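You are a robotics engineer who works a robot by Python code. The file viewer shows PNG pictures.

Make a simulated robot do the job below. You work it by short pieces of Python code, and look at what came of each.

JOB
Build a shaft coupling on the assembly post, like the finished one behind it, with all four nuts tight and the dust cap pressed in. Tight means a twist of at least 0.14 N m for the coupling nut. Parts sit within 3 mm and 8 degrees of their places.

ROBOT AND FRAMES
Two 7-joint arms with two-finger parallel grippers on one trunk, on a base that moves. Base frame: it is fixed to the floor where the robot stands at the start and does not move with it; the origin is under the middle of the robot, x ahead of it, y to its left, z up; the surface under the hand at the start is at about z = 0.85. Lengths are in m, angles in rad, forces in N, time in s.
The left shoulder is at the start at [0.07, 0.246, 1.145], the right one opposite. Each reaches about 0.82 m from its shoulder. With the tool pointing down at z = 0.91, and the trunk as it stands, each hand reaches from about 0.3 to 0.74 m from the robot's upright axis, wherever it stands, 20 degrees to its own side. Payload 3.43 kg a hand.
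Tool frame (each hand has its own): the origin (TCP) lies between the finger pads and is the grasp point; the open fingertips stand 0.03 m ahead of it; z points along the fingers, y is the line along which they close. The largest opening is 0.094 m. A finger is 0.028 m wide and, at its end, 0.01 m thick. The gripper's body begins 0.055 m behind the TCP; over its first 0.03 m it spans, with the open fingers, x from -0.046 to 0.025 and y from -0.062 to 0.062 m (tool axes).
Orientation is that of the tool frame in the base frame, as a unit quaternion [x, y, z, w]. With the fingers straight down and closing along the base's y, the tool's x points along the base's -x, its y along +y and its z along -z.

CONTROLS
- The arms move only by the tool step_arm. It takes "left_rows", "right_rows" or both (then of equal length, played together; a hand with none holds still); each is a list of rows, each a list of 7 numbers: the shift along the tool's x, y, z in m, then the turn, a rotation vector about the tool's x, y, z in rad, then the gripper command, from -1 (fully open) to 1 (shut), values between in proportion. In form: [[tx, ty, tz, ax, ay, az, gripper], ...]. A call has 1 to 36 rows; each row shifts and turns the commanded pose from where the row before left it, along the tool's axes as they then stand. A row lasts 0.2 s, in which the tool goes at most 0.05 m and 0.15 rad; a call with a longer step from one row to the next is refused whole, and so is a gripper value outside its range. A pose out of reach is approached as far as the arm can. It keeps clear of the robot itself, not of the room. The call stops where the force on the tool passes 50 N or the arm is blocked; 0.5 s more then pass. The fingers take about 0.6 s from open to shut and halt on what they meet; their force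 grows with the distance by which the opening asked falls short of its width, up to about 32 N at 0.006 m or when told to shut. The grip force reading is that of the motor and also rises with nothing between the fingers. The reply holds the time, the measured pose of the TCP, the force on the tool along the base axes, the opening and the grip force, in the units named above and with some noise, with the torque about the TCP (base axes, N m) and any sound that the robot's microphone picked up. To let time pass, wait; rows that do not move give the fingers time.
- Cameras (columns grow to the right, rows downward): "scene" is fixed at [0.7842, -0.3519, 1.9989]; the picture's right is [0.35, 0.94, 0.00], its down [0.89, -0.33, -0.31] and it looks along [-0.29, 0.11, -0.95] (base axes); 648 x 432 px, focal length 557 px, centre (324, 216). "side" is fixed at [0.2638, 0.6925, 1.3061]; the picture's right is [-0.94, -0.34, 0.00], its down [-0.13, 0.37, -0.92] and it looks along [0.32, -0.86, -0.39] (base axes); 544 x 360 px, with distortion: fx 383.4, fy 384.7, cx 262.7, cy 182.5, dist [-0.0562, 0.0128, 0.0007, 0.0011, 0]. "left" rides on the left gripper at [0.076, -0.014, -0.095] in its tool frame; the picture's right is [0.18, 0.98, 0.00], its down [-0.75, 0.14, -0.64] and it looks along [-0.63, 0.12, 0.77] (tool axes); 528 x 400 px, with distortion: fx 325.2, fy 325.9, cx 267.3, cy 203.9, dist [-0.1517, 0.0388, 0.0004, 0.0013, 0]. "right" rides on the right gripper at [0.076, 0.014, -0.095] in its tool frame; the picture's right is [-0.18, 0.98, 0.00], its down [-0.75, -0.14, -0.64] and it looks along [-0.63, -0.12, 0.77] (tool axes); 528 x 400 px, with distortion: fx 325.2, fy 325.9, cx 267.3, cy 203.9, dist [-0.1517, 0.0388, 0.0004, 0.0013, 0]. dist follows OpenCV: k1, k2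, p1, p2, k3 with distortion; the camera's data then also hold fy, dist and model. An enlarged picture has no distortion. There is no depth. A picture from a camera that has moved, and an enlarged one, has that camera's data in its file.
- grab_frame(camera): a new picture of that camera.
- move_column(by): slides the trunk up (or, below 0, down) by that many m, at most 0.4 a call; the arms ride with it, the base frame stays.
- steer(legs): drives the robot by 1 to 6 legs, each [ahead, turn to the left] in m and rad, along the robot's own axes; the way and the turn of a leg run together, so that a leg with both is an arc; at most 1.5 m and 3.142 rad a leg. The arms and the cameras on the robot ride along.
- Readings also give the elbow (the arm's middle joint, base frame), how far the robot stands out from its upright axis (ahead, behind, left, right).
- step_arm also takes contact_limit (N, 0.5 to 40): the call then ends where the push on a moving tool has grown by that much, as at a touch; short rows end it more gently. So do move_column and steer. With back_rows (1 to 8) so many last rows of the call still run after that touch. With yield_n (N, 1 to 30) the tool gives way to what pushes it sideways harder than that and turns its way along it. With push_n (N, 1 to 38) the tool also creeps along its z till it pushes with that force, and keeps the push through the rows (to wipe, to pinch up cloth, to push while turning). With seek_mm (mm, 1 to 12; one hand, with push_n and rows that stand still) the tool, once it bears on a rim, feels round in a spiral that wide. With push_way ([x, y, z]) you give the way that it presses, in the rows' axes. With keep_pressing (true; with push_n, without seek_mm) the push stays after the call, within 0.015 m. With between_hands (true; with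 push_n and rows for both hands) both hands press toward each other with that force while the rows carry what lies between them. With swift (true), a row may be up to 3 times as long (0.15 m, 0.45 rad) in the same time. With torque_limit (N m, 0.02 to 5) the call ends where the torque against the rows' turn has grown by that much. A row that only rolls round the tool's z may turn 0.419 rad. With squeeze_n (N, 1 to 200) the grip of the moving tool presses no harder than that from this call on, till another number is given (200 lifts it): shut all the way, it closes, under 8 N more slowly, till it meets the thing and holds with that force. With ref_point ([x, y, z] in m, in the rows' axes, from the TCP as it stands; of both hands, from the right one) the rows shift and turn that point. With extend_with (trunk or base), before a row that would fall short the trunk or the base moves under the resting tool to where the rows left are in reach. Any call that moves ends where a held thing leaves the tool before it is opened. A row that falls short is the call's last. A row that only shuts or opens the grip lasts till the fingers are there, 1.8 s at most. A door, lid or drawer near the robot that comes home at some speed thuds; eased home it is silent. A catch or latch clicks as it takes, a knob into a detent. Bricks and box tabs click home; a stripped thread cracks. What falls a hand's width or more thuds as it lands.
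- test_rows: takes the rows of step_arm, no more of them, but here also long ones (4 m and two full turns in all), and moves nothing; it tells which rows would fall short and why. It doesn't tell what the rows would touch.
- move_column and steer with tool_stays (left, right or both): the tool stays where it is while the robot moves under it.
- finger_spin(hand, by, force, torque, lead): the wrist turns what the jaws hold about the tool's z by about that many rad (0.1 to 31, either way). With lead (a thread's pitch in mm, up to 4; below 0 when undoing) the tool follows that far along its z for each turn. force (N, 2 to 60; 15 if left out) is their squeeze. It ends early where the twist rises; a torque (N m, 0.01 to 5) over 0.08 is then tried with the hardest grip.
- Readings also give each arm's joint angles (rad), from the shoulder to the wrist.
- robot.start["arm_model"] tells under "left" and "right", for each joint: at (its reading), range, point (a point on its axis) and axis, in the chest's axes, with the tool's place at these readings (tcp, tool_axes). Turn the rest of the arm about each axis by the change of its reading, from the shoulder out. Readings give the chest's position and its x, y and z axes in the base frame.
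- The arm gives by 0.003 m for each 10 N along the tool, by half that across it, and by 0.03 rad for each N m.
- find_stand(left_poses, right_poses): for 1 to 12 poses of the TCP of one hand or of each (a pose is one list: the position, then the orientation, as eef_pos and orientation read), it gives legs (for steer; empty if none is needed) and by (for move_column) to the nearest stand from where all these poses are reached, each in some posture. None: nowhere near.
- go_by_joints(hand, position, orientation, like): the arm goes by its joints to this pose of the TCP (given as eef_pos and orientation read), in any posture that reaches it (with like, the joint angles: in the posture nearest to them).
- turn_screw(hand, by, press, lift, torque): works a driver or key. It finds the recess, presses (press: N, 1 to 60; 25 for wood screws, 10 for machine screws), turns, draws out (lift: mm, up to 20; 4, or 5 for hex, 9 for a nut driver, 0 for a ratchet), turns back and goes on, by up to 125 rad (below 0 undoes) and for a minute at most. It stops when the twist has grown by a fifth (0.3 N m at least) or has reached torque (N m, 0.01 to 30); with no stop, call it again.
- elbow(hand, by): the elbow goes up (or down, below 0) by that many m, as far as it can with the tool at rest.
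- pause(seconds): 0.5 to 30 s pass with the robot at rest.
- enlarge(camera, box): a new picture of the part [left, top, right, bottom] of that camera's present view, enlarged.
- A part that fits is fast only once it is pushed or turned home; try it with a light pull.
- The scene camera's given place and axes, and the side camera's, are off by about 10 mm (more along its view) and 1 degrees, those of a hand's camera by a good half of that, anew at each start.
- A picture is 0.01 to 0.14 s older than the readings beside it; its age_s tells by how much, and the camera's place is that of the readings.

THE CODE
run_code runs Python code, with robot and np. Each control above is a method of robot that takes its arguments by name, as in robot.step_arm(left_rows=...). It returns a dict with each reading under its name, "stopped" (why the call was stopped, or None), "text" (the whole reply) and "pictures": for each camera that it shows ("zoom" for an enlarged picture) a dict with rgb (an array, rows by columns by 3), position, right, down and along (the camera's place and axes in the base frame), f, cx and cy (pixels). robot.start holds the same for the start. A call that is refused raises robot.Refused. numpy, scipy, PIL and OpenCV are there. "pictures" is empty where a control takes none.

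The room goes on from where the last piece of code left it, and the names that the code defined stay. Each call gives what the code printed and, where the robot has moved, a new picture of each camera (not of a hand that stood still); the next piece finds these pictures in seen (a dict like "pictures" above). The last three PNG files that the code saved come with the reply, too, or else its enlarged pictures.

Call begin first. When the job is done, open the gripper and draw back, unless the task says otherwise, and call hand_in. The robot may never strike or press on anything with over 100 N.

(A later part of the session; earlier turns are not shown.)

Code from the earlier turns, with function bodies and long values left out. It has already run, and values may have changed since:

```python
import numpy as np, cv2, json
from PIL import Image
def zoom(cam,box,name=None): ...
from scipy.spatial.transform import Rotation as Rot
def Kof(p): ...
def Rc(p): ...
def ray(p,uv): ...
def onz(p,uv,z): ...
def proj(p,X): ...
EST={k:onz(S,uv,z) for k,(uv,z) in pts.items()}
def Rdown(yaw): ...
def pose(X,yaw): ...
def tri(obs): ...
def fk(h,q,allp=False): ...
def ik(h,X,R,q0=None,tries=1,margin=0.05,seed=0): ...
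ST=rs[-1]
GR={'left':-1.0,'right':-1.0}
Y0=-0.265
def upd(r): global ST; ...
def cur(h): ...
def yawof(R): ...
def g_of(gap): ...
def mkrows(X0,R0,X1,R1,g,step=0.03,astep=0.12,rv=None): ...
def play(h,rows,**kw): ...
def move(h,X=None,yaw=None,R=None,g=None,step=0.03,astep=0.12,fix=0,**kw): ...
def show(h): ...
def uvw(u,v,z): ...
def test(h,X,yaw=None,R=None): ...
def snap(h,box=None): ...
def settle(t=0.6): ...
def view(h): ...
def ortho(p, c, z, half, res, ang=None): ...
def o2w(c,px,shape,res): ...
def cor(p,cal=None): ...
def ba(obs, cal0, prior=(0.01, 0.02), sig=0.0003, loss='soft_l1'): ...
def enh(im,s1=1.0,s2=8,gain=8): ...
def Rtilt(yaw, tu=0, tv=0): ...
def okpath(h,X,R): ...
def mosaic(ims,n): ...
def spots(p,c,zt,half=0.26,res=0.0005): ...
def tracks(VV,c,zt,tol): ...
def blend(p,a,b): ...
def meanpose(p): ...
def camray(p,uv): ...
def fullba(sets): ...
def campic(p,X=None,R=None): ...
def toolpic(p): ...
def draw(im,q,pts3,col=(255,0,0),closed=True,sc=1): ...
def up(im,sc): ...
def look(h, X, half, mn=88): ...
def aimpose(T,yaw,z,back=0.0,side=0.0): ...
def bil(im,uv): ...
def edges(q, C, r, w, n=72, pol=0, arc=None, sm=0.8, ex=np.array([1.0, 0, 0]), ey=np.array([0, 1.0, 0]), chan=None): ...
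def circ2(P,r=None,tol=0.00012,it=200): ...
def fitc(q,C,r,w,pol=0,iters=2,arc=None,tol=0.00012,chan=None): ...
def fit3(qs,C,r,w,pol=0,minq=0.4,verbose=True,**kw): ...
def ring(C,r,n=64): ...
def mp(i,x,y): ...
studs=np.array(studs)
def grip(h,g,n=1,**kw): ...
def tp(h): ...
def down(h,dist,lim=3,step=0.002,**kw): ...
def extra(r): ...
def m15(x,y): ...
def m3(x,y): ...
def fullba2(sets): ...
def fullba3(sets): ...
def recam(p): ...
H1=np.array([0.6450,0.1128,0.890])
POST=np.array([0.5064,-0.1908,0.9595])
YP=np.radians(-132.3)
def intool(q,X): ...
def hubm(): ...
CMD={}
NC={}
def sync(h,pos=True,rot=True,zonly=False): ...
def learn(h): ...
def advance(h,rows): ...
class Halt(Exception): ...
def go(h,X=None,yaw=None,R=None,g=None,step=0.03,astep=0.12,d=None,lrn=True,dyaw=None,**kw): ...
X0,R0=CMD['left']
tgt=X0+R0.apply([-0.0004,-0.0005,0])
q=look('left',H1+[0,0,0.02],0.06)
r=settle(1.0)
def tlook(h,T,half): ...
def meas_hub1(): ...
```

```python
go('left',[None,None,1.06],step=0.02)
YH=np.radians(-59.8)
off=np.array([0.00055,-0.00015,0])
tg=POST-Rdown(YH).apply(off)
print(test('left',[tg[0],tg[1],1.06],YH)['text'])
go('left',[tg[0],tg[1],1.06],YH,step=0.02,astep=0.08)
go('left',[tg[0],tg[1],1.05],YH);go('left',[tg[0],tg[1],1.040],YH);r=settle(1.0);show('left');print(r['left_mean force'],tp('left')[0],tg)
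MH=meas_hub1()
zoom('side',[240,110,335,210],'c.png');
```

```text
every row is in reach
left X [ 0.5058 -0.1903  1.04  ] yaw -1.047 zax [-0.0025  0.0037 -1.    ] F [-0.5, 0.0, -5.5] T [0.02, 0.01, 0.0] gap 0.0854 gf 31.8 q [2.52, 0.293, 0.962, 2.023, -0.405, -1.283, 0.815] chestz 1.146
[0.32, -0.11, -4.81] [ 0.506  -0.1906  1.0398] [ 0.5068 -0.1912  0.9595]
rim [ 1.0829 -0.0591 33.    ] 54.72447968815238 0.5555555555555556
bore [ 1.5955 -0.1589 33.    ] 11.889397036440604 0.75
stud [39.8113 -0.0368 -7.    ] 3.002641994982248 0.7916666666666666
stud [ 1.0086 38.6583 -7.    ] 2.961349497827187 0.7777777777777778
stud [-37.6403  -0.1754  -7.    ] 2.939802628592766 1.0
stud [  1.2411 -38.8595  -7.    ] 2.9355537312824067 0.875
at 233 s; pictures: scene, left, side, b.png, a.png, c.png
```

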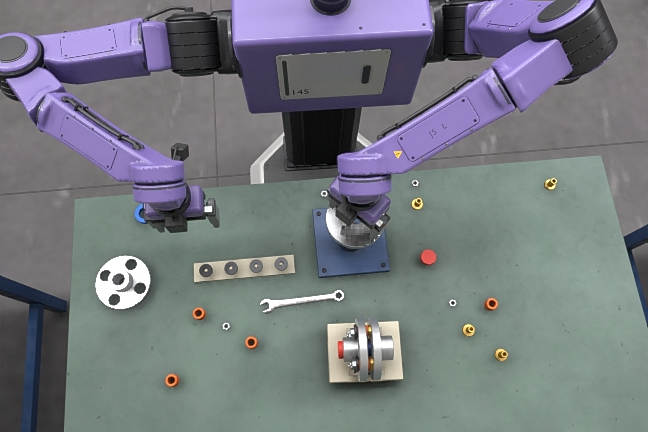

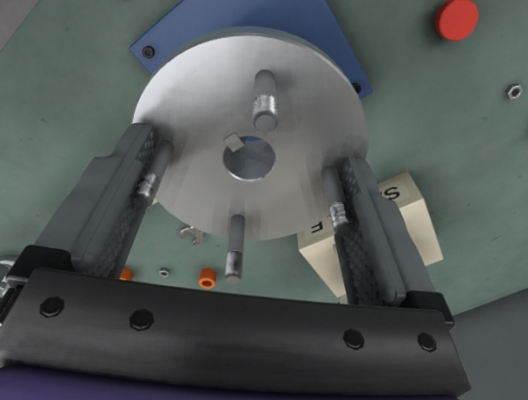

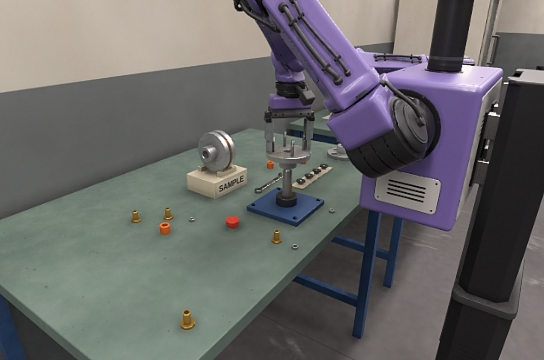

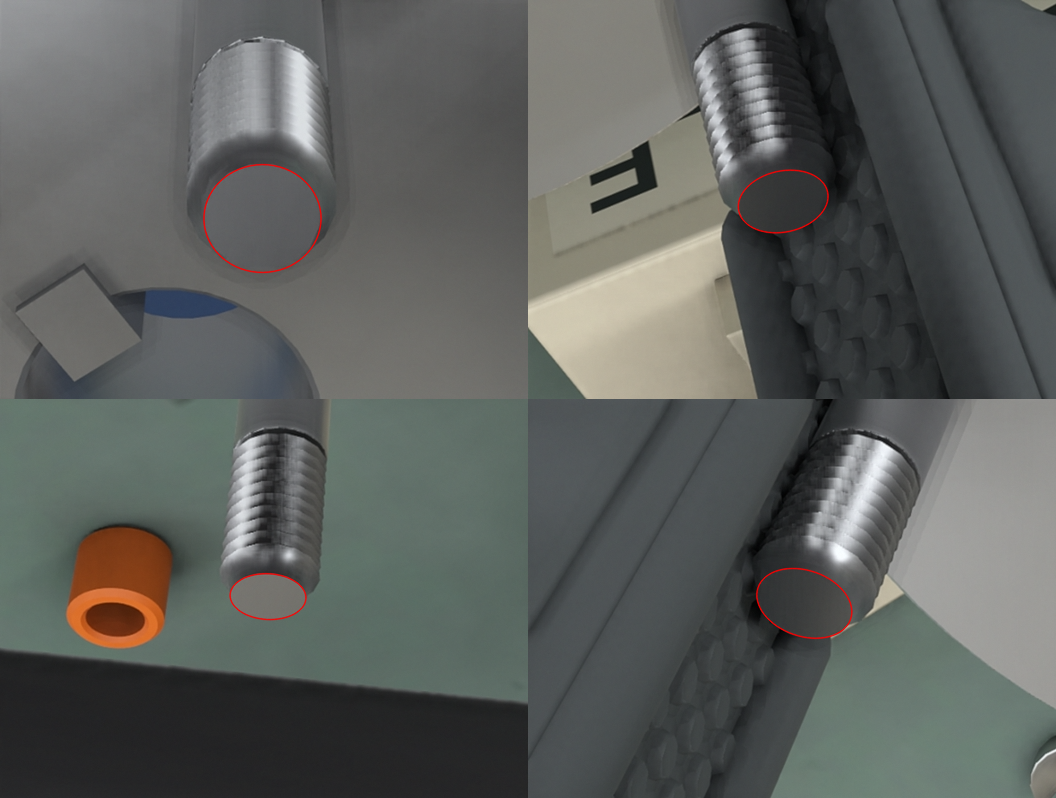

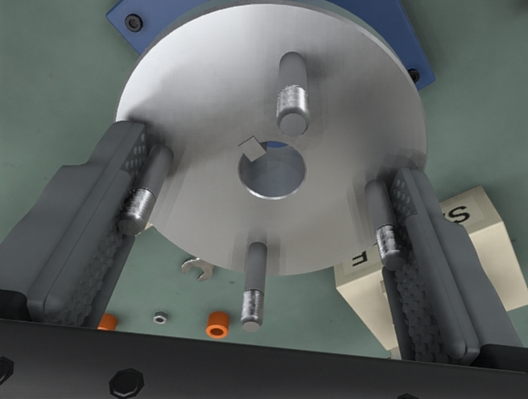

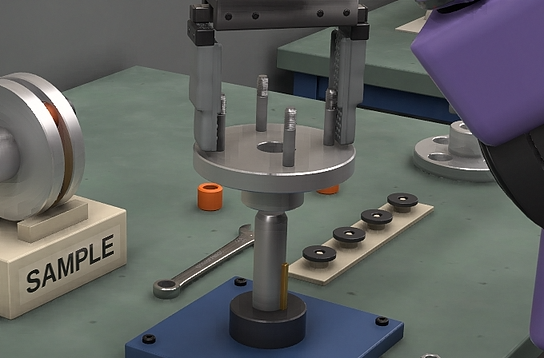

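```python
def mf(h,t=0.8):
    r=settle(t);return np.array(r[h+'_mean force'])
def lower(h,z,lim=3,step=0.002,pr=True):
    X0,R0=CMD[h];dist=X0[2]-z;n=int(np.ceil(abs(dist)/step-1e-9))
    rows=[[*map(float,R0.inv().apply([0,0,-dist/n])),0,0,0,GR[h]]]*n
    r=None
    for i in range(0,n,36):
        r=upd(robot.step_arm(**{h+'_rows':rows[i:i+36]},contact_limit=lim))
        if r['stopped']: break
    st=r['stopped'];ex=[l for l in extra(r) if 'joints allow' not in l and not l.startswith('stopped')]
    F=mf(h)
    if st: sync(h,zonly=True)
    else: advance(h,rows)
    X,R=tp(h)
    if pr: print('lower',h,'STOP' if st else 'free',(st or '')[:90] if st and 'changed by as much' not in st else '',ex,'X',X,'dCMD',((X-CMD[h][0])*1000).round(1),'F',F,'T',ST[h+'_wrist_torque'],'gap',ST[h+'_finger_gap'])
    return bool(st),X,F
for z in(1.028,1.018,1.004):
    st,X,F=lower('left',z,lim=4,step=0.001)
    if st: break
zoom('side',[240,110,335,210],'c.png');
```

```text
lower left free  [] X [ 0.5061 -0.1917  1.0276] dCMD [-0.7 -0.6 -0.4] F [-0.02 -0.19 -4.67] T [-0.04, 0.02, 0.01] gap 0.0854
lower left free  [] X [ 0.507  -0.1926  1.0178] dCMD [ 0.2 -1.5 -0.2] F [-0.24 -0.24 -4.88] T [-0.05, 0.02, 0.0] gap 0.0854
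lower left free  [] X [ 0.5067 -0.1918  1.0044] dCMD [-0.1 -0.6  0.4] F [ 0.    0.02 -4.92] T [-0.01, 0.0, 0.03] gap 0.0854
at 244 s; pictures: scene, left, side, c.png
```

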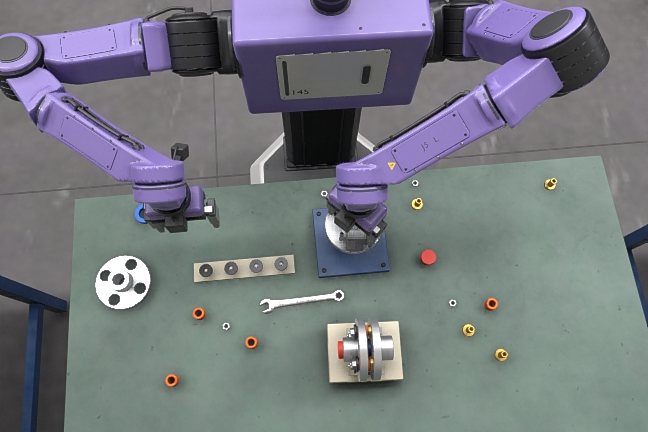

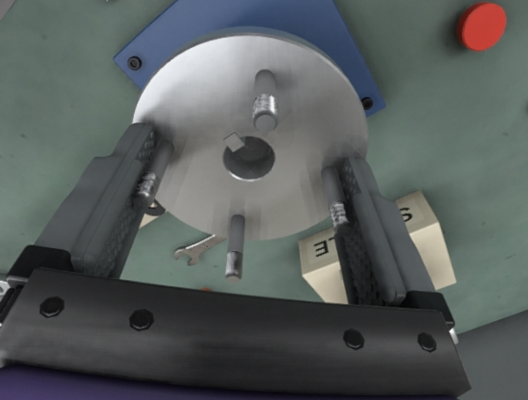

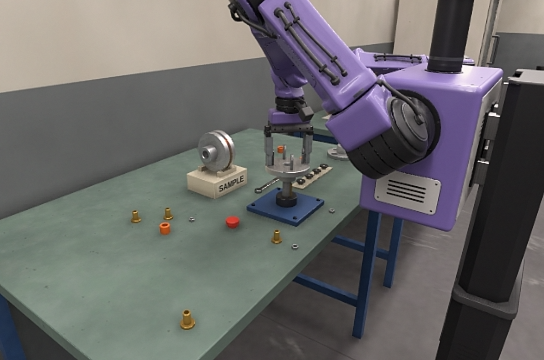

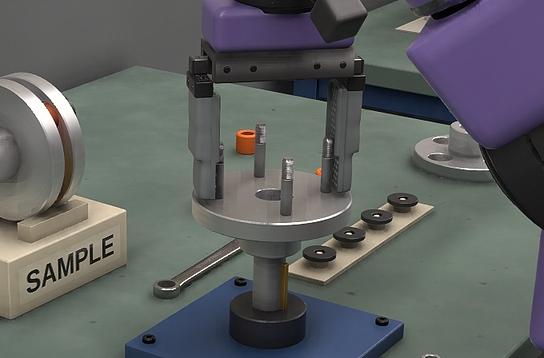

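```python
for z in(0.990,0.970,0.955):
    st,X,F=lower('left',z,lim=6,step=0.001)
    if st: break
zoom('side',[240,125,335,220],'c.png');
q=look('left',[*POST[:2],0.935],0.06);Image.fromarray(q['rgb']).save('a.png')
```

```text
lower left free  [] X [ 0.5064 -0.1921  0.9917] dCMD [-0.4 -0.9  1.7] F [ 1.72 -0.42 -4.61] T [-0.01, -0.11, 0.03] gap 0.0854
lower left free  [] X [ 0.5065 -0.1914  0.9701] dCMD [-0.3 -0.2  0.1] F [ 1.41 -0.55 -4.39] T [-0.06, -0.08, -0.01] gap 0.0854
lower left STOP  [] X [ 0.5063 -0.1922  0.9588] dCMD [-0.5 -1.1  0. ] F [ 0.12  0.16 -5.16] T [-0.03, -0.01, -0.02] gap 0.0854
at 258 s; pictures: scene, left, side, c.png, a.png
```

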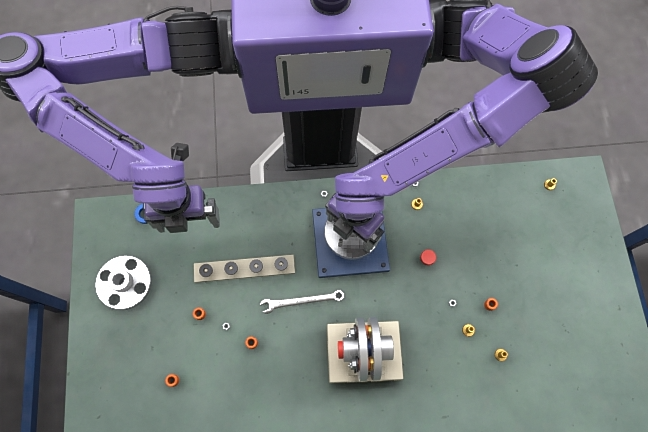

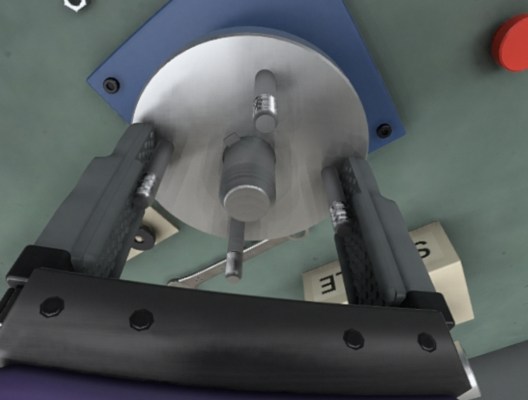

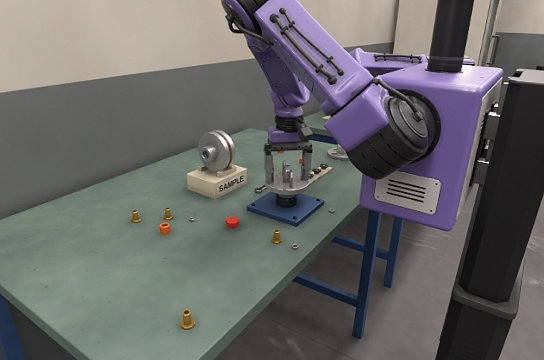

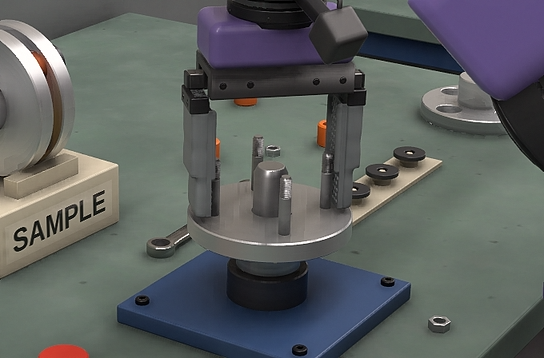

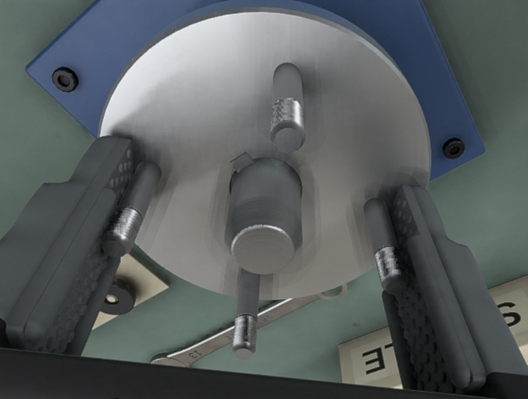

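```python
r=upd(robot.step_arm(left_rows=[[0,0,0,0,0,0,1.0]]*6,push_n=10));print(extra(r));show('left');print(r.get('left_mean force'))
r=grip('left',g_of(0.090));r=grip('left',-1.0);print(mf('left'));show('left')
sync('left',rot=False)
go('left',[None,None,1.01],step=0.01)
AV=[];SV=[[] for i in range(4)]
AX=np.array([0.5064,-0.1912,0.0]);KEY=np.radians(165.3)
STUD=np.array([[*(AX[:2]+0.039*np.array([np.cos(KEY+np.pi/4+i*np.pi/2),np.sin(KEY+np.pi/4+i*np.pi/2)])),0.9655] for i in range(4)])
for dy in(-0.8,0,0.6,-1.6,-2.4,-3.1):
    X=aimpose(AX,Y0+dy,1.03,0.015)
    go('left',X,Y0+dy);settle(0.5);AV.append(look('left',[*AX[:2],0.945],0.06))
    for i in range(4): SV[i].append(look('left',STUD[i],0.008))
for i in range(4): STUD[i]=fit3(SV[i],STUD[i],0.003,0.0015,minq=0.6)[0]
print(STUD,STUD.mean(0),np.linalg.norm(STUD[:,:2]-STUD.mean(0)[:2],axis=1),np.degrees(np.arctan2(*(STUD-STUD.mean(0))[:,1::-1].T)))
fit3(AV,[*AX[:2],0.9255],0.055,0.002,tol=0.0002);fit3(AV,[*AX[:2],0.9595],0.009,0.001)
Image.fromarray(mosaic([p['rgb'] for p in AV],3)).save('a.png')
zoom('side',[240,140,335,225],'c.png');
```

```text
["left joints allow a turn about the tool's z of: [4.887, -2.618]"]
left X [ 0.5052 -0.1918  0.959 ] yaw -1.047 zax [ 0.0017 -0.001  -1.    ] F [1.6, 0.6, 4.6] T [-0.01, 0.0, 0.0] gap 0.0854 gf 31.0 q [2.384, 0.208, 0.874, 2.054, -0.632, -1.058, 0.836] chestz 1.1473
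[1.61, 1.01, 4.22]
[-0.4   0.    0.01]
left X [ 0.5055 -0.1931  0.9578] yaw -1.047 zax [-0.0007  0.0027 -1.    ] F [0.6, 0.0, 0.3] T [-0.03, 0.0, 0.02] gap 0.094 gf 0.1 q [2.384, 0.206, 0.874, 2.051, -0.627, -1.059, 0.833] chestz 1.1473
  X [ 0.4727 -0.2104  0.9668] r [2.9516 2.9306 2.9307 2.9599 2.9565 2.9481] res [0.1922 0.488  0.7014 0.565  0.5703 0.4106] q [np.float64(0.93), np.float64(1.0), np.float64(0.93), np.float64(1.0), np.float64(1.0), np.float64(1.0)]
  X [ 0.5255 -0.2246  0.9667] r [2.9357 2.9408 2.9345 2.961  2.9586 2.9604] res [0.1761 0.4873 0.8187 0.6021 0.5892 0.4377] q [np.float64(1.0), np.float64(0.92), np.float64(0.97), np.float64(1.0), np.float64(1.0), np.float64(0.85)]
  X [ 0.5401 -0.1718  0.966 ] r [2.9491 2.9609 2.9507 3.8052 3.7909 3.8967] res [0.607  0.6716 1.0203 1.0432 0.6061 0.514 ] q [np.float64(0.93), np.float64(1.0), np.float64(1.0), np.float64(0.81), np.float64(0.67), np.float64(0.62)]
  X [ 0.4869 -0.1577  0.9667] r [3.0018 2.9497 2.9638 2.9892 2.9562 2.9457] res [0.3383 0.522  0.7988 0.5568 0.5125 0.5082] q [np.float64(0.82), np.float64(0.94), np.float64(0.93), np.float64(0.85), np.float64(0.93), np.float64(1.0)]
[[ 0.4727 -0.2104  0.9668]
 [ 0.5255 -0.2246  0.9667]
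 [ 0.5401 -0.1718  0.966 ]
 [ 0.4869 -0.1577  0.9667]] [ 0.5063 -0.1911  0.9666] [0.0388 0.0386 0.0389 0.0387] [-150.0937  -60.1487   29.8135  120.1336]
  X [ 0.5061 -0.1912  0.9268] r [54.6027 55.1745 54.5998 54.6943 54.6253 54.5932] res [0.3065 0.5321 0.8442 0.524  0.5955 0.4864] q [np.float64(0.76), np.float64(0.9), np.float64(0.88), np.float64(0.71), np.float64(0.89), np.float64(0.92)]
  X [ 0.506  -0.1908  0.9593] r [8.8142 8.9241 9.0553 9.164  8.7589 8.7932] res [0.0377 0.5005 0.5739 0.4066 0.402  0.431 ] q [np.float64(0.89), np.float64(0.76), np.float64(0.81), np.float64(0.6), np.float64(0.72), np.float64(0.71)]
at 279 s; pictures: scene, left, side, a.png, c.png
```

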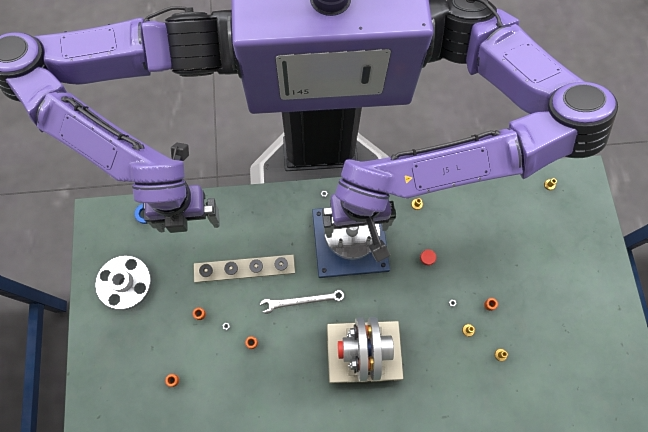

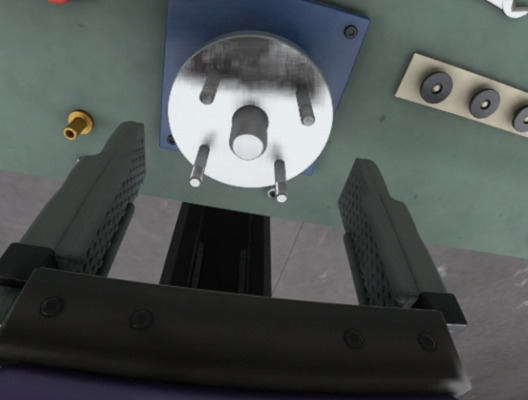

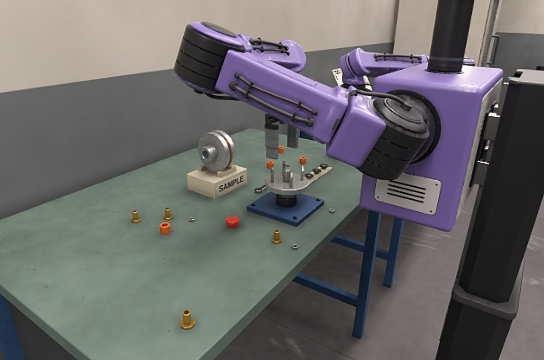

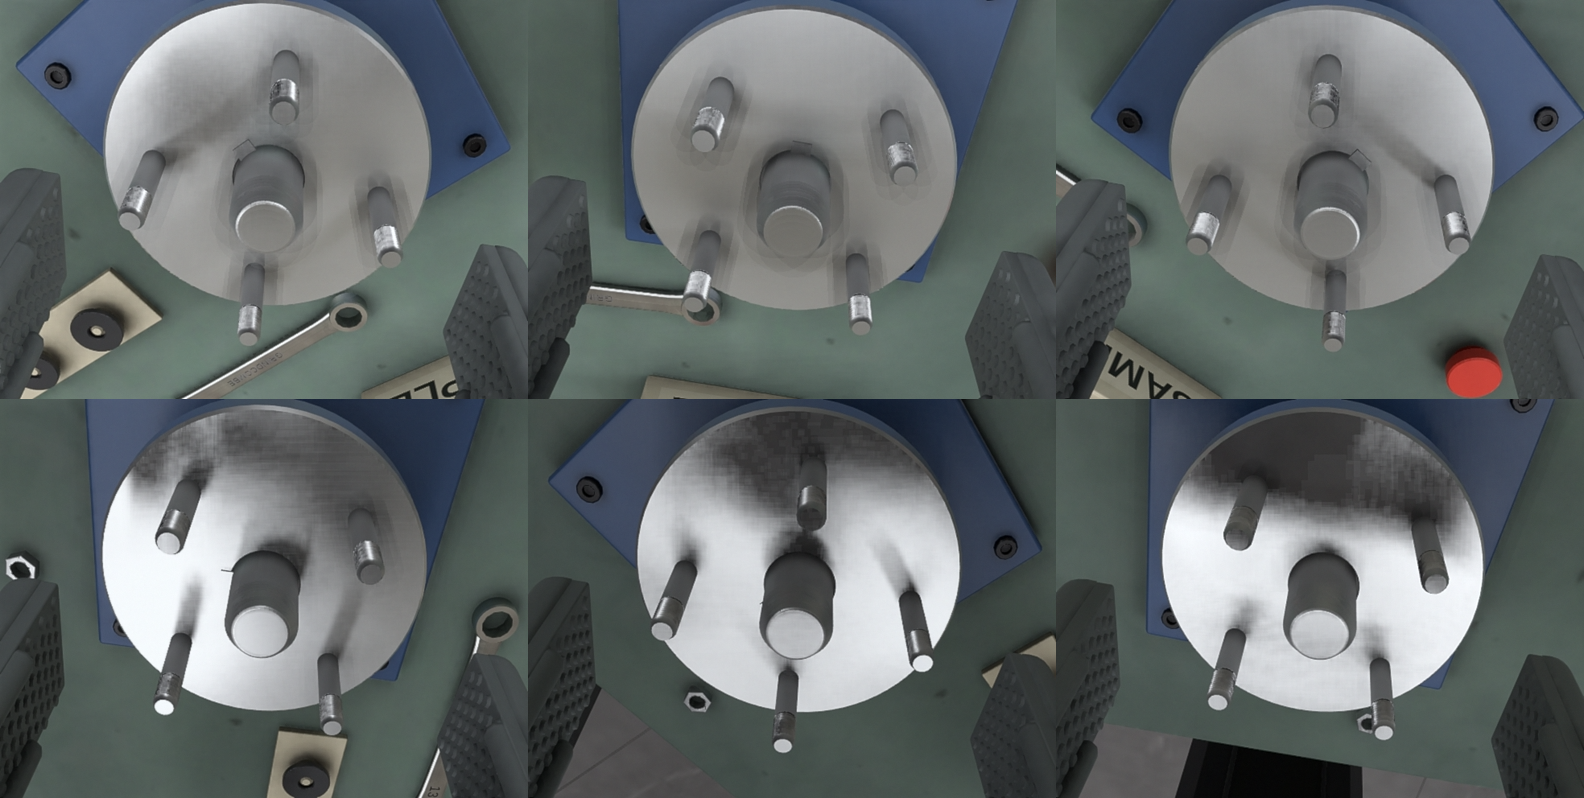

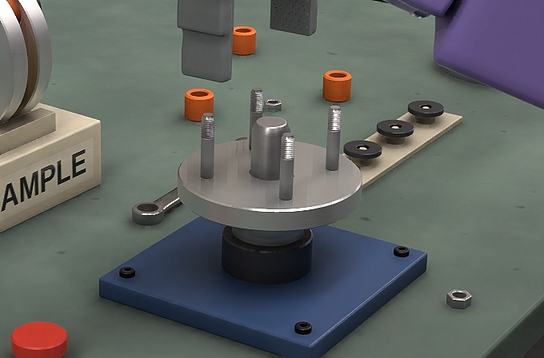

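```python
AX=np.array([0.5062,-0.1911,0.0]);A0=np.radians(29.9)
SANG=[A0+np.pi,A0-np.pi/2,A0,A0+np.pi/2]
STUD=np.array([[*(AX[:2]+0.039*np.array([np.cos(a),np.sin(a)])),0.966] for a in SANG]);print(STUD)
go('left',uvw(0.52,0.12,1.03),Y0-1.6)
PART={k:np.array(v) for k,v in EST.items()}
def survey(h,T,yaws,z,half,back=0.01):
    qs=[]
    for y in yaws:
        X=aimpose(T,y,z,back)
        if not okpath(h,X,Rdown(y)): continue
        go(h,X,y);settle(0.5);qs.append(look(h,T,half))
    return qs
S1V=survey('left',[*PART['s1'][:2],0.865],[Y0-1.6,Y0-2.4,Y0-3.1,Y0-0.8],0.96,0.022)
RV=survey('right',[*PART['ring'][:2],0.858],[Y0,Y0+0.8,Y0+1.6,Y0-0.8],0.96,0.03)
Image.fromarray(mosaic([p['rgb'] for p in S1V],2)).save('a.png')
Image.fromarray(mosaic([p['rgb'] for p in RV],2)).save('b.png')
```

```text
[[ 0.4724 -0.2105  0.966 ]
 [ 0.5256 -0.2249  0.966 ]
 [ 0.54   -0.1717  0.966 ]
 [ 0.4868 -0.1573  0.966 ]]
skip left [ 0.4791 -0.0129  0.96  ] left hand would fall short: row 3 (row 3: joint 4 at its end (1 is at the shoulder); short by 0.029 m and 0.0 rad; the last pose is in reach with the trunk moved by -0.1 m; with extend_with the robot looks for a place from which the rows are in reach)
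skip left [ 0.485  -0.0179  0.96  ] left hand would fall short: row 6 (row 6: joint 4 at its end (1 is at the shoulder); short by 0.015 m and 0.14 rad; the last pose is in reach with the trunk moved by -0.1 m; with extend_with the robot looks for a place from which the rows are in reach)
skip left [ 0.4859 -0.0247  0.96  ] left hand would fall short: row 11 (row 11: joint 4 at its end (1 is at the shoulder); short by 0.009 m and 0.14 rad; the last pose is in reach with the trunk moved by -0.05 m; with extend_with the robot looks for a place from which the rows are in reach)
skip left [ 0.4713 -0.0137  0.96  ] left hand would fall short: row 4, 5, 6 (row 4: joint 4 at its end (1 is at the shoulder); short by 0.005 m and 0.035 rad; the last pose is in reach with the trunk moved by -0.15 m; with extend_with the robot looks for a place from which the rows are in reach)
Traceback (most recent call last):
  File "code33", line 15, in <module>
    Image.fromarray(mosaic([p['rgb'] for p in S1V],2)).save('a.png')
                    ~~~~~~^^^^^^^^^^^^^^^^^^^^^^^^^^^
  File "code15", line 27, in mosaic
    return np.vstack([np.hstack(ims[i:i+n]) for i in range(0,len(ims),n)])
           ~~~~~~~~~^^^^^^^^^^^^^^^^^^^^^^^^^^^^^^^^^^^^^^^^^^^^^^^^^^^^^^
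ValueError: need at least one array to concatenate
at 295 s; pictures: scene, right, left, side, 616_zoom.png, 621_zoom.png, 626_zoom.png
```

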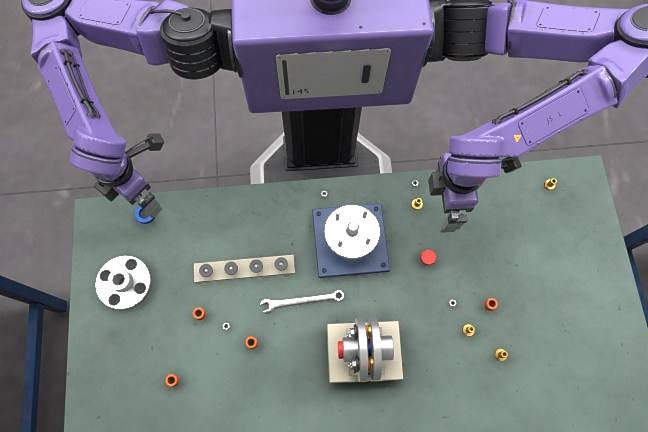

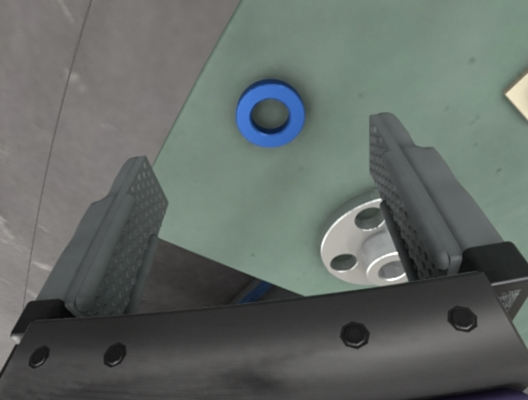

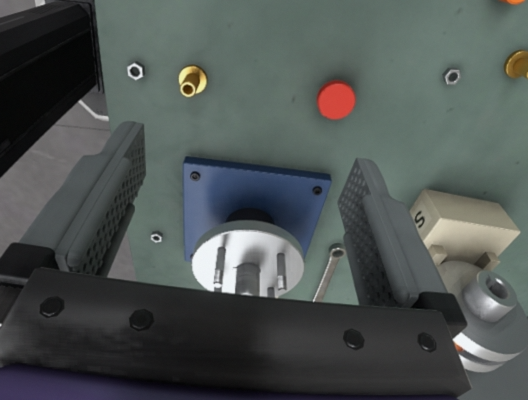

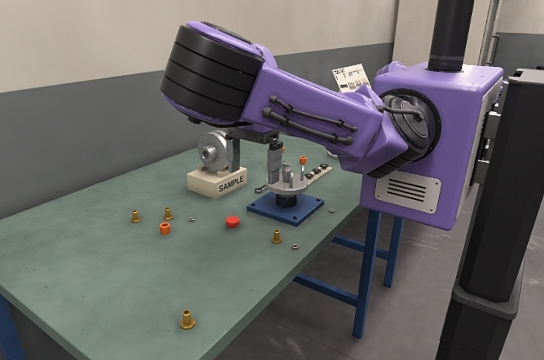

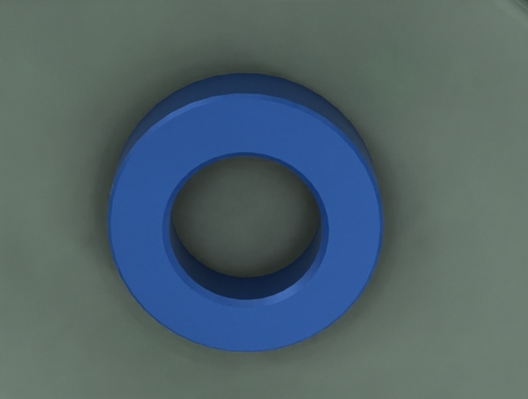

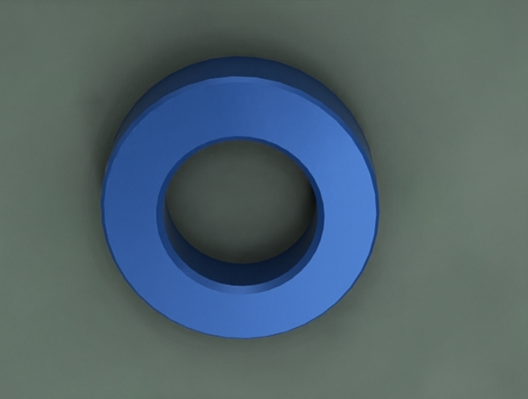

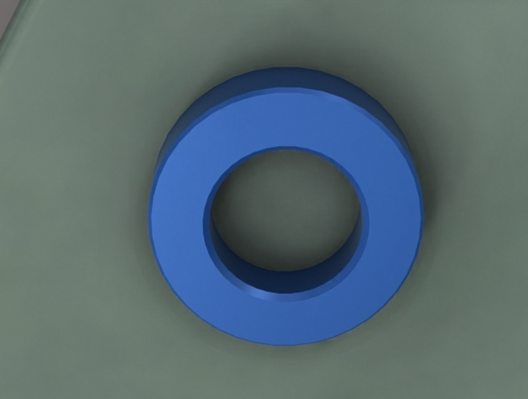

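```python
C,r=fit3(RV,[*PART['ring'][:2],0.858],0.022,0.006,pol=-1,chan=[-1,0,1],tol=0.0002)
for q in RV: print(fitc(q,[C[0],C[1],0.858],0.0215,0.002)[:3],fitc(q,[C[0],C[1],0.858],0.013,0.0015)[:3])
go('left',[None,None,1.0])
S2V=survey('left',[*PART['s2'][:2],0.865],[Y0-1.6,Y0-2.4,Y0-0.8,Y0],0.96,0.022)
go('left',[None,None,1.0])
B1V=survey('left',[*PART['b1'][:2],0.865],[Y0,Y0-0.8,Y0-1.6,Y0+0.7],0.96,0.022)
Image.fromarray(mosaic([p['rgb'] for p in S2V],2)).save('a.png')
Image.fromarray(mosaic([p['rgb'] for p in B1V],2)).save('b.png')
ims=[]
for q in RV:
    im=q['rgb'].copy();draw(im,q,ring(C,r));ims.append(im)
Image.fromarray(mosaic(ims,2)).save('c.png')
```

```text
X [ 0.2978 -0.5854  0.8597] r [21.7221 21.8227 21.7742 21.6844] res [0.7786 0.2739 0.6193 0.6749] q [np.float64(1.0), np.float64(1.0), np.float64(1.0), np.float64(1.0)]
(array([ 0.2991, -0.5864,  0.858 ]), np.float64(0.02192049146247741), np.float64(0.9722222222222222)) (array([ 0.299 , -0.5863,  0.858 ]), np.float64(0.012203857365837381), np.float64(0.8055555555555556))
(array([ 0.2985, -0.5854,  0.858 ]), np.float64(0.022004801491771652), np.float64(0.9166666666666666)) (array([ 0.2984, -0.5854,  0.858 ]), np.float64(0.012263076750244477), np.float64(0.8472222222222222))
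(array([ 0.2978, -0.5841,  0.858 ]), np.float64(0.021494108821037885), np.float64(0.7638888888888888)) (array([ 0.2978, -0.5841,  0.858 ]), np.float64(0.013325558109356803), np.float64(1.0))
(array([ 0.2983, -0.5858,  0.858 ]), np.float64(0.0213985952822305), np.float64(0.8194444444444444)) (array([ 0.2982, -0.5853,  0.858 ]), np.float64(0.01218103066396049), np.float64(0.7638888888888888))
at 322 s; pictures: scene, left, side, a.png, b.png, c.png
```

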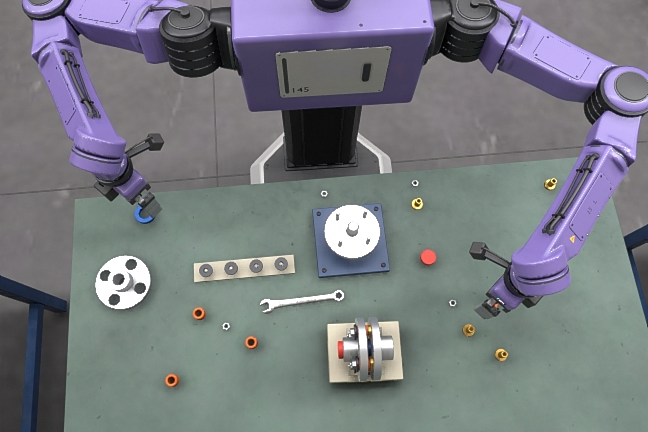

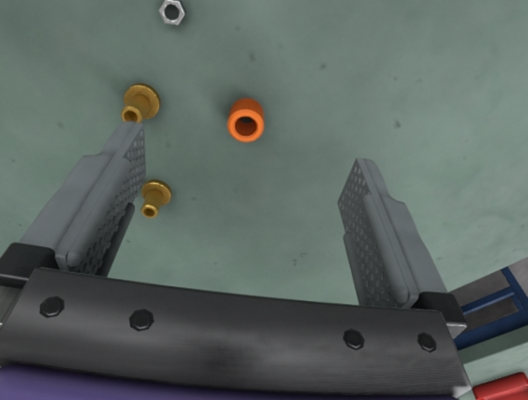

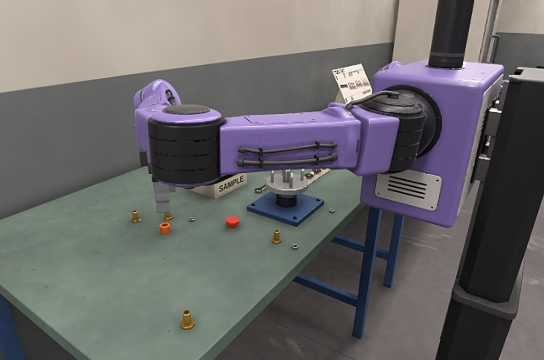

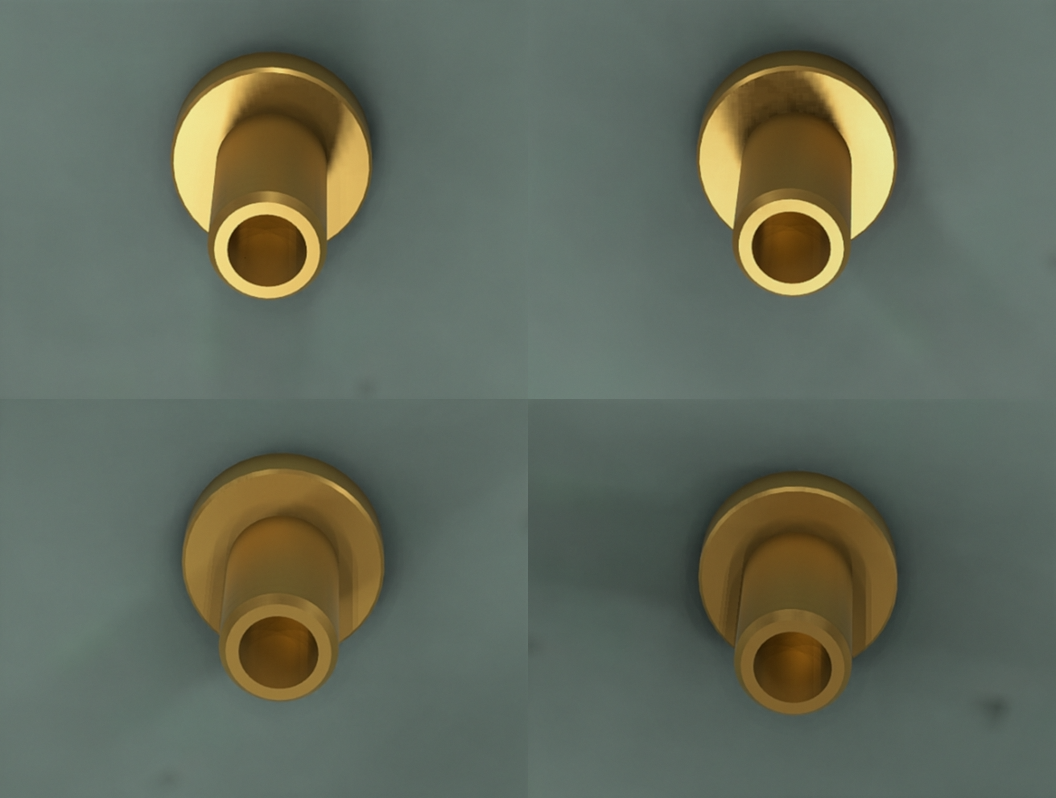

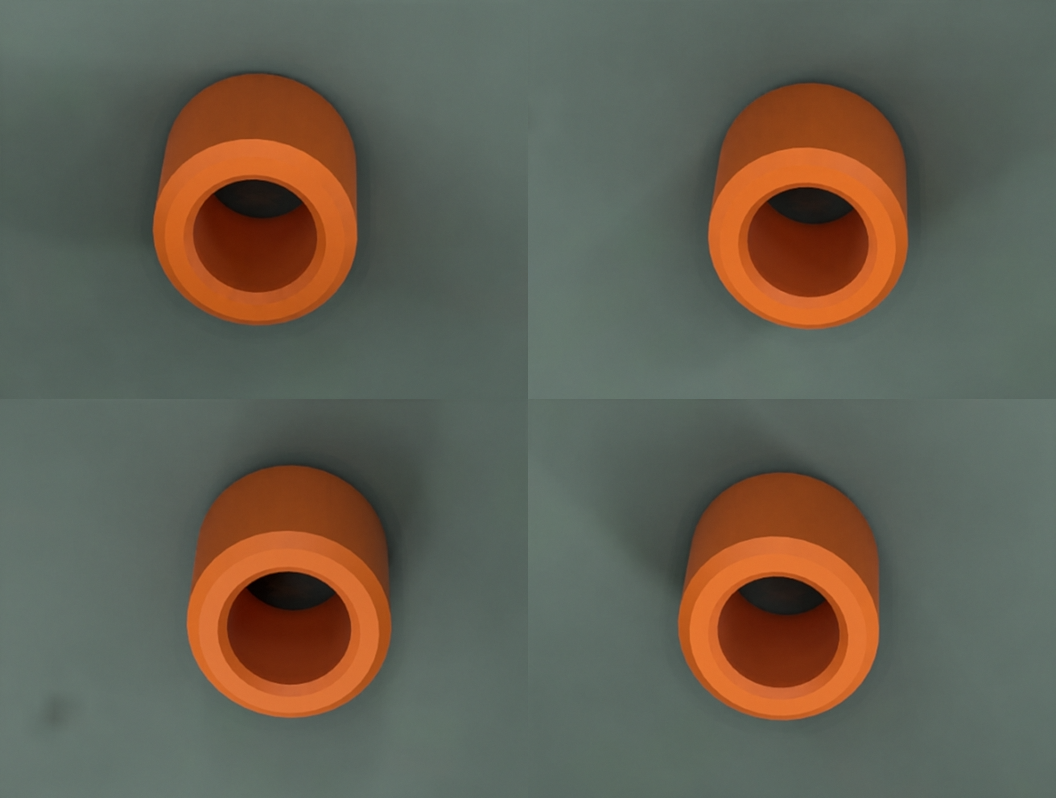

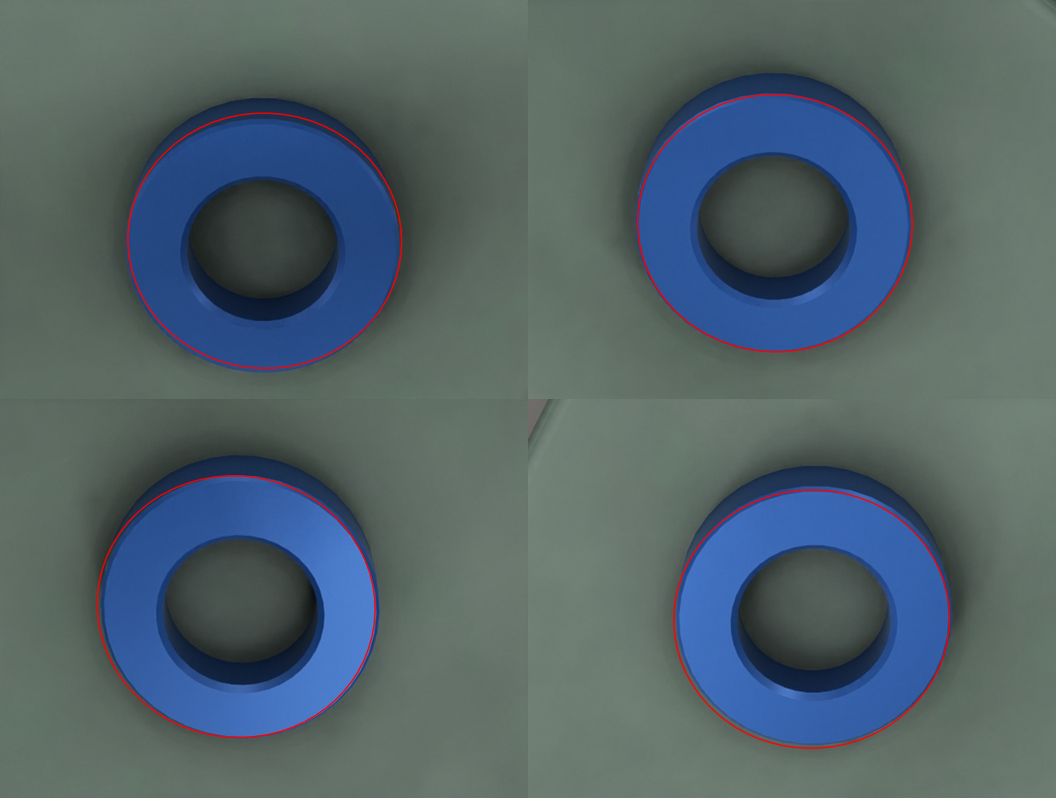

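```python
PART['ring']=C.copy()
offs=[(0,0),(528,0),(0,400),(528,400)]
X,e=tri([(S2V[i],mp(i,*xy)) for i,xy in enumerate([(267,250),(791,247),(278,652),(792,667)])]);print(X,e)
PART['s2'],_=fit3(S2V,X,0.0045,0.0008,pol=1);fit3(S2V,PART['s2'],0.0060,0.0005);fit3(S2V,[*PART['s2'][:2],0.854],0.012,0.001,minq=0.3)
X,e=tri([(B1V[i],mp(i,*xy)) for i,xy in enumerate([(255,235),(808,242),(289,628),(779,632)])]);print(X,e)
PART['b1'],_=fit3(B1V,X,0.007,0.0008,pol=1);fit3(B1V,PART['b1'],0.0115,0.001,pol=-1,chan=[1,0,-1])
go('left',uvw(0.62,0.25,1.03),Y0)
go('right',[None,None,1.03])
SVR=[[] for i in range(4)];AVR=[]
for dy in(0,-0.6,0.8,1.6,2.4,3.1):
    X=aimpose(AX,Y0+dy,1.03,0.015)
    if not okpath('right',X,Rdown(Y0+dy)): continue
    go('right',X,Y0+dy);settle(0.5);AVR.append(look('right',[*AX[:2],0.945],0.06));show('right')
    for i in range(4): SVR[i].append(look('right',STUD[i],0.008))
SR=np.array([fit3(SVR[i],STUD[i],0.003,0.0015,minq=0.6)[0] for i in range(4)])
print(SR.mean(0),np.linalg.norm(SR[:,:2]-SR.mean(0)[:2],axis=1),np.degrees(np.arctan2(*(SR-SR.mean(0))[:,1::-1].T)))
fit3(AVR,[*AX[:2],0.9255],0.055,0.002,tol=0.0002);fit3(AVR,[*AX[:2],0.9595],0.009,0.001)
Image.fromarray(mosaic([p['rgb'] for p in AVR],3)).save('a.png')
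```

```text
[0.5377 0.2708 0.8766] [0.0002 0.0003 0.0001 0.0004]
  X [0.5377 0.2708 0.8769] r [4.3246 4.3299 4.3442 4.3242] res [0.176  0.2914 0.0588 0.4408] q [np.float64(1.0), np.float64(1.0), np.float64(1.0), np.float64(1.0)]
  X [0.5377 0.2708 0.8769] r [5.7568 5.7615 5.7498 5.7267] res [0.1781 0.2909 0.0593 0.4457] q [np.float64(1.0), np.float64(1.0), np.float64(1.0), np.float64(0.99)]
  X [0.5376 0.2708 0.8557] r [11.5174 11.5253 11.8006 11.7745] res [0.1383 0.2571 0.1768 0.3801] q [np.float64(0.76), np.float64(0.72), np.float64(0.76), np.float64(0.88)]
[0.7339 0.0301 0.8689] [0.0008 0.0007 0.0002 0.0006]
  X [0.7339 0.0301 0.8692] r [6.9541 6.9409 6.9457 6.9579] res [0.7466 0.6302 0.1672 0.5433] q [np.float64(1.0), np.float64(1.0), np.float64(1.0), np.float64(1.0)]
  X [0.7339 0.0301 0.8688] r [11.4783 11.4443 11.4468 11.4826] res [0.7384 0.6358 0.1707 0.5414] q [np.float64(0.96), np.float64(0.94), np.float64(0.97), np.float64(0.97)]
skip right [ 0.4917 -0.1872  1.03  ] right hand would fall short: row 1, 2, 3 (row 1: joint 4 at its end (1 is at the shoulder); short by 0.011 m and 0.017 rad; another posture of the arm reaches the last pose; with extend_with the robot looks for a place from which the rows are in reach)
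skip right [ 0.4965 -0.1797  1.03  ] right hand would fall short: row 1, 2, 3, 4 (row 1: joint 4 at its end (1 is at the shoulder); short by 0.008 m and 0.0 rad; another posture of the arm reaches the last pose; with extend_with the robot looks for a place from which the rows are in reach)
skip right [ 0.4933 -0.1987  1.03  ] right hand would fall short: row 2, 3 (row 2: joint 4 at its end (1 is at the shoulder); short by 0.036 m and 0.14 rad; another posture of the arm reaches the last pose; with extend_with the robot looks for a place from which the rows are in reach)
skip right [ 0.5027 -0.2057  1.03  ] right hand would fall short: row 2, 3 (row 2: joint 4 at its end (1 is at the shoulder); short by 0.012 m and 0.07 rad; another posture of the arm reaches the last pose; with extend_with the robot looks for a place from which the rows are in reach)
skip right [ 0.5142 -0.2038  1.03  ] right hand would fall short: row 3, 4, 5, 6, 7, 8, 9, 10, 11, 12, 13, 14, 15, 16, 17, 18, 19, 20, 21, 22, 23 (row 3: joint 4 at its end (1 is at the shoulder); short by 0.017 m and 0.122 rad; another posture of the arm reaches the last pose; with extend_with the robot looks for a place from which th
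skip right [ 0.5205 -0.1956  1.03  ] right hand would fall short: row 2, 3, 4, 5, 6, 7, 8, 9, 10, 11, 12, 13, 14, 15, 16, 17, 18 (row 2: joint 4 at its end (1 is at the shoulder); short by 0.01 m and 0.052 rad; another posture of the arm reaches the last pose; with extend_with the robot looks for a place from which the rows are in reac
Traceback (most recent call last):
  File "code35", line 15, in <module>
    SR=np.array([fit3(SVR[i],STUD[i],0.003,0.0015,minq=0.6)[0] for i in range(4)])
                 ~~~~^^^^^^^^^^^^^^^^^^^^^^^^^^^^^^^^^^^^^^
  File "code20", line 49, in fit3
    X,res=tri([(q,proj(q,f[0])) for q,f in ok])
          ~~~^^^^^^^^^^^^^^^^^^^^^^^^^^^^^^^^^^
  File "code7", line 5, in tri
    X=np.linalg.solve(A,b)
numpy.linalg.LinAlgError: Singular matrix
at 325 s; pictures: scene, right, left, side
```

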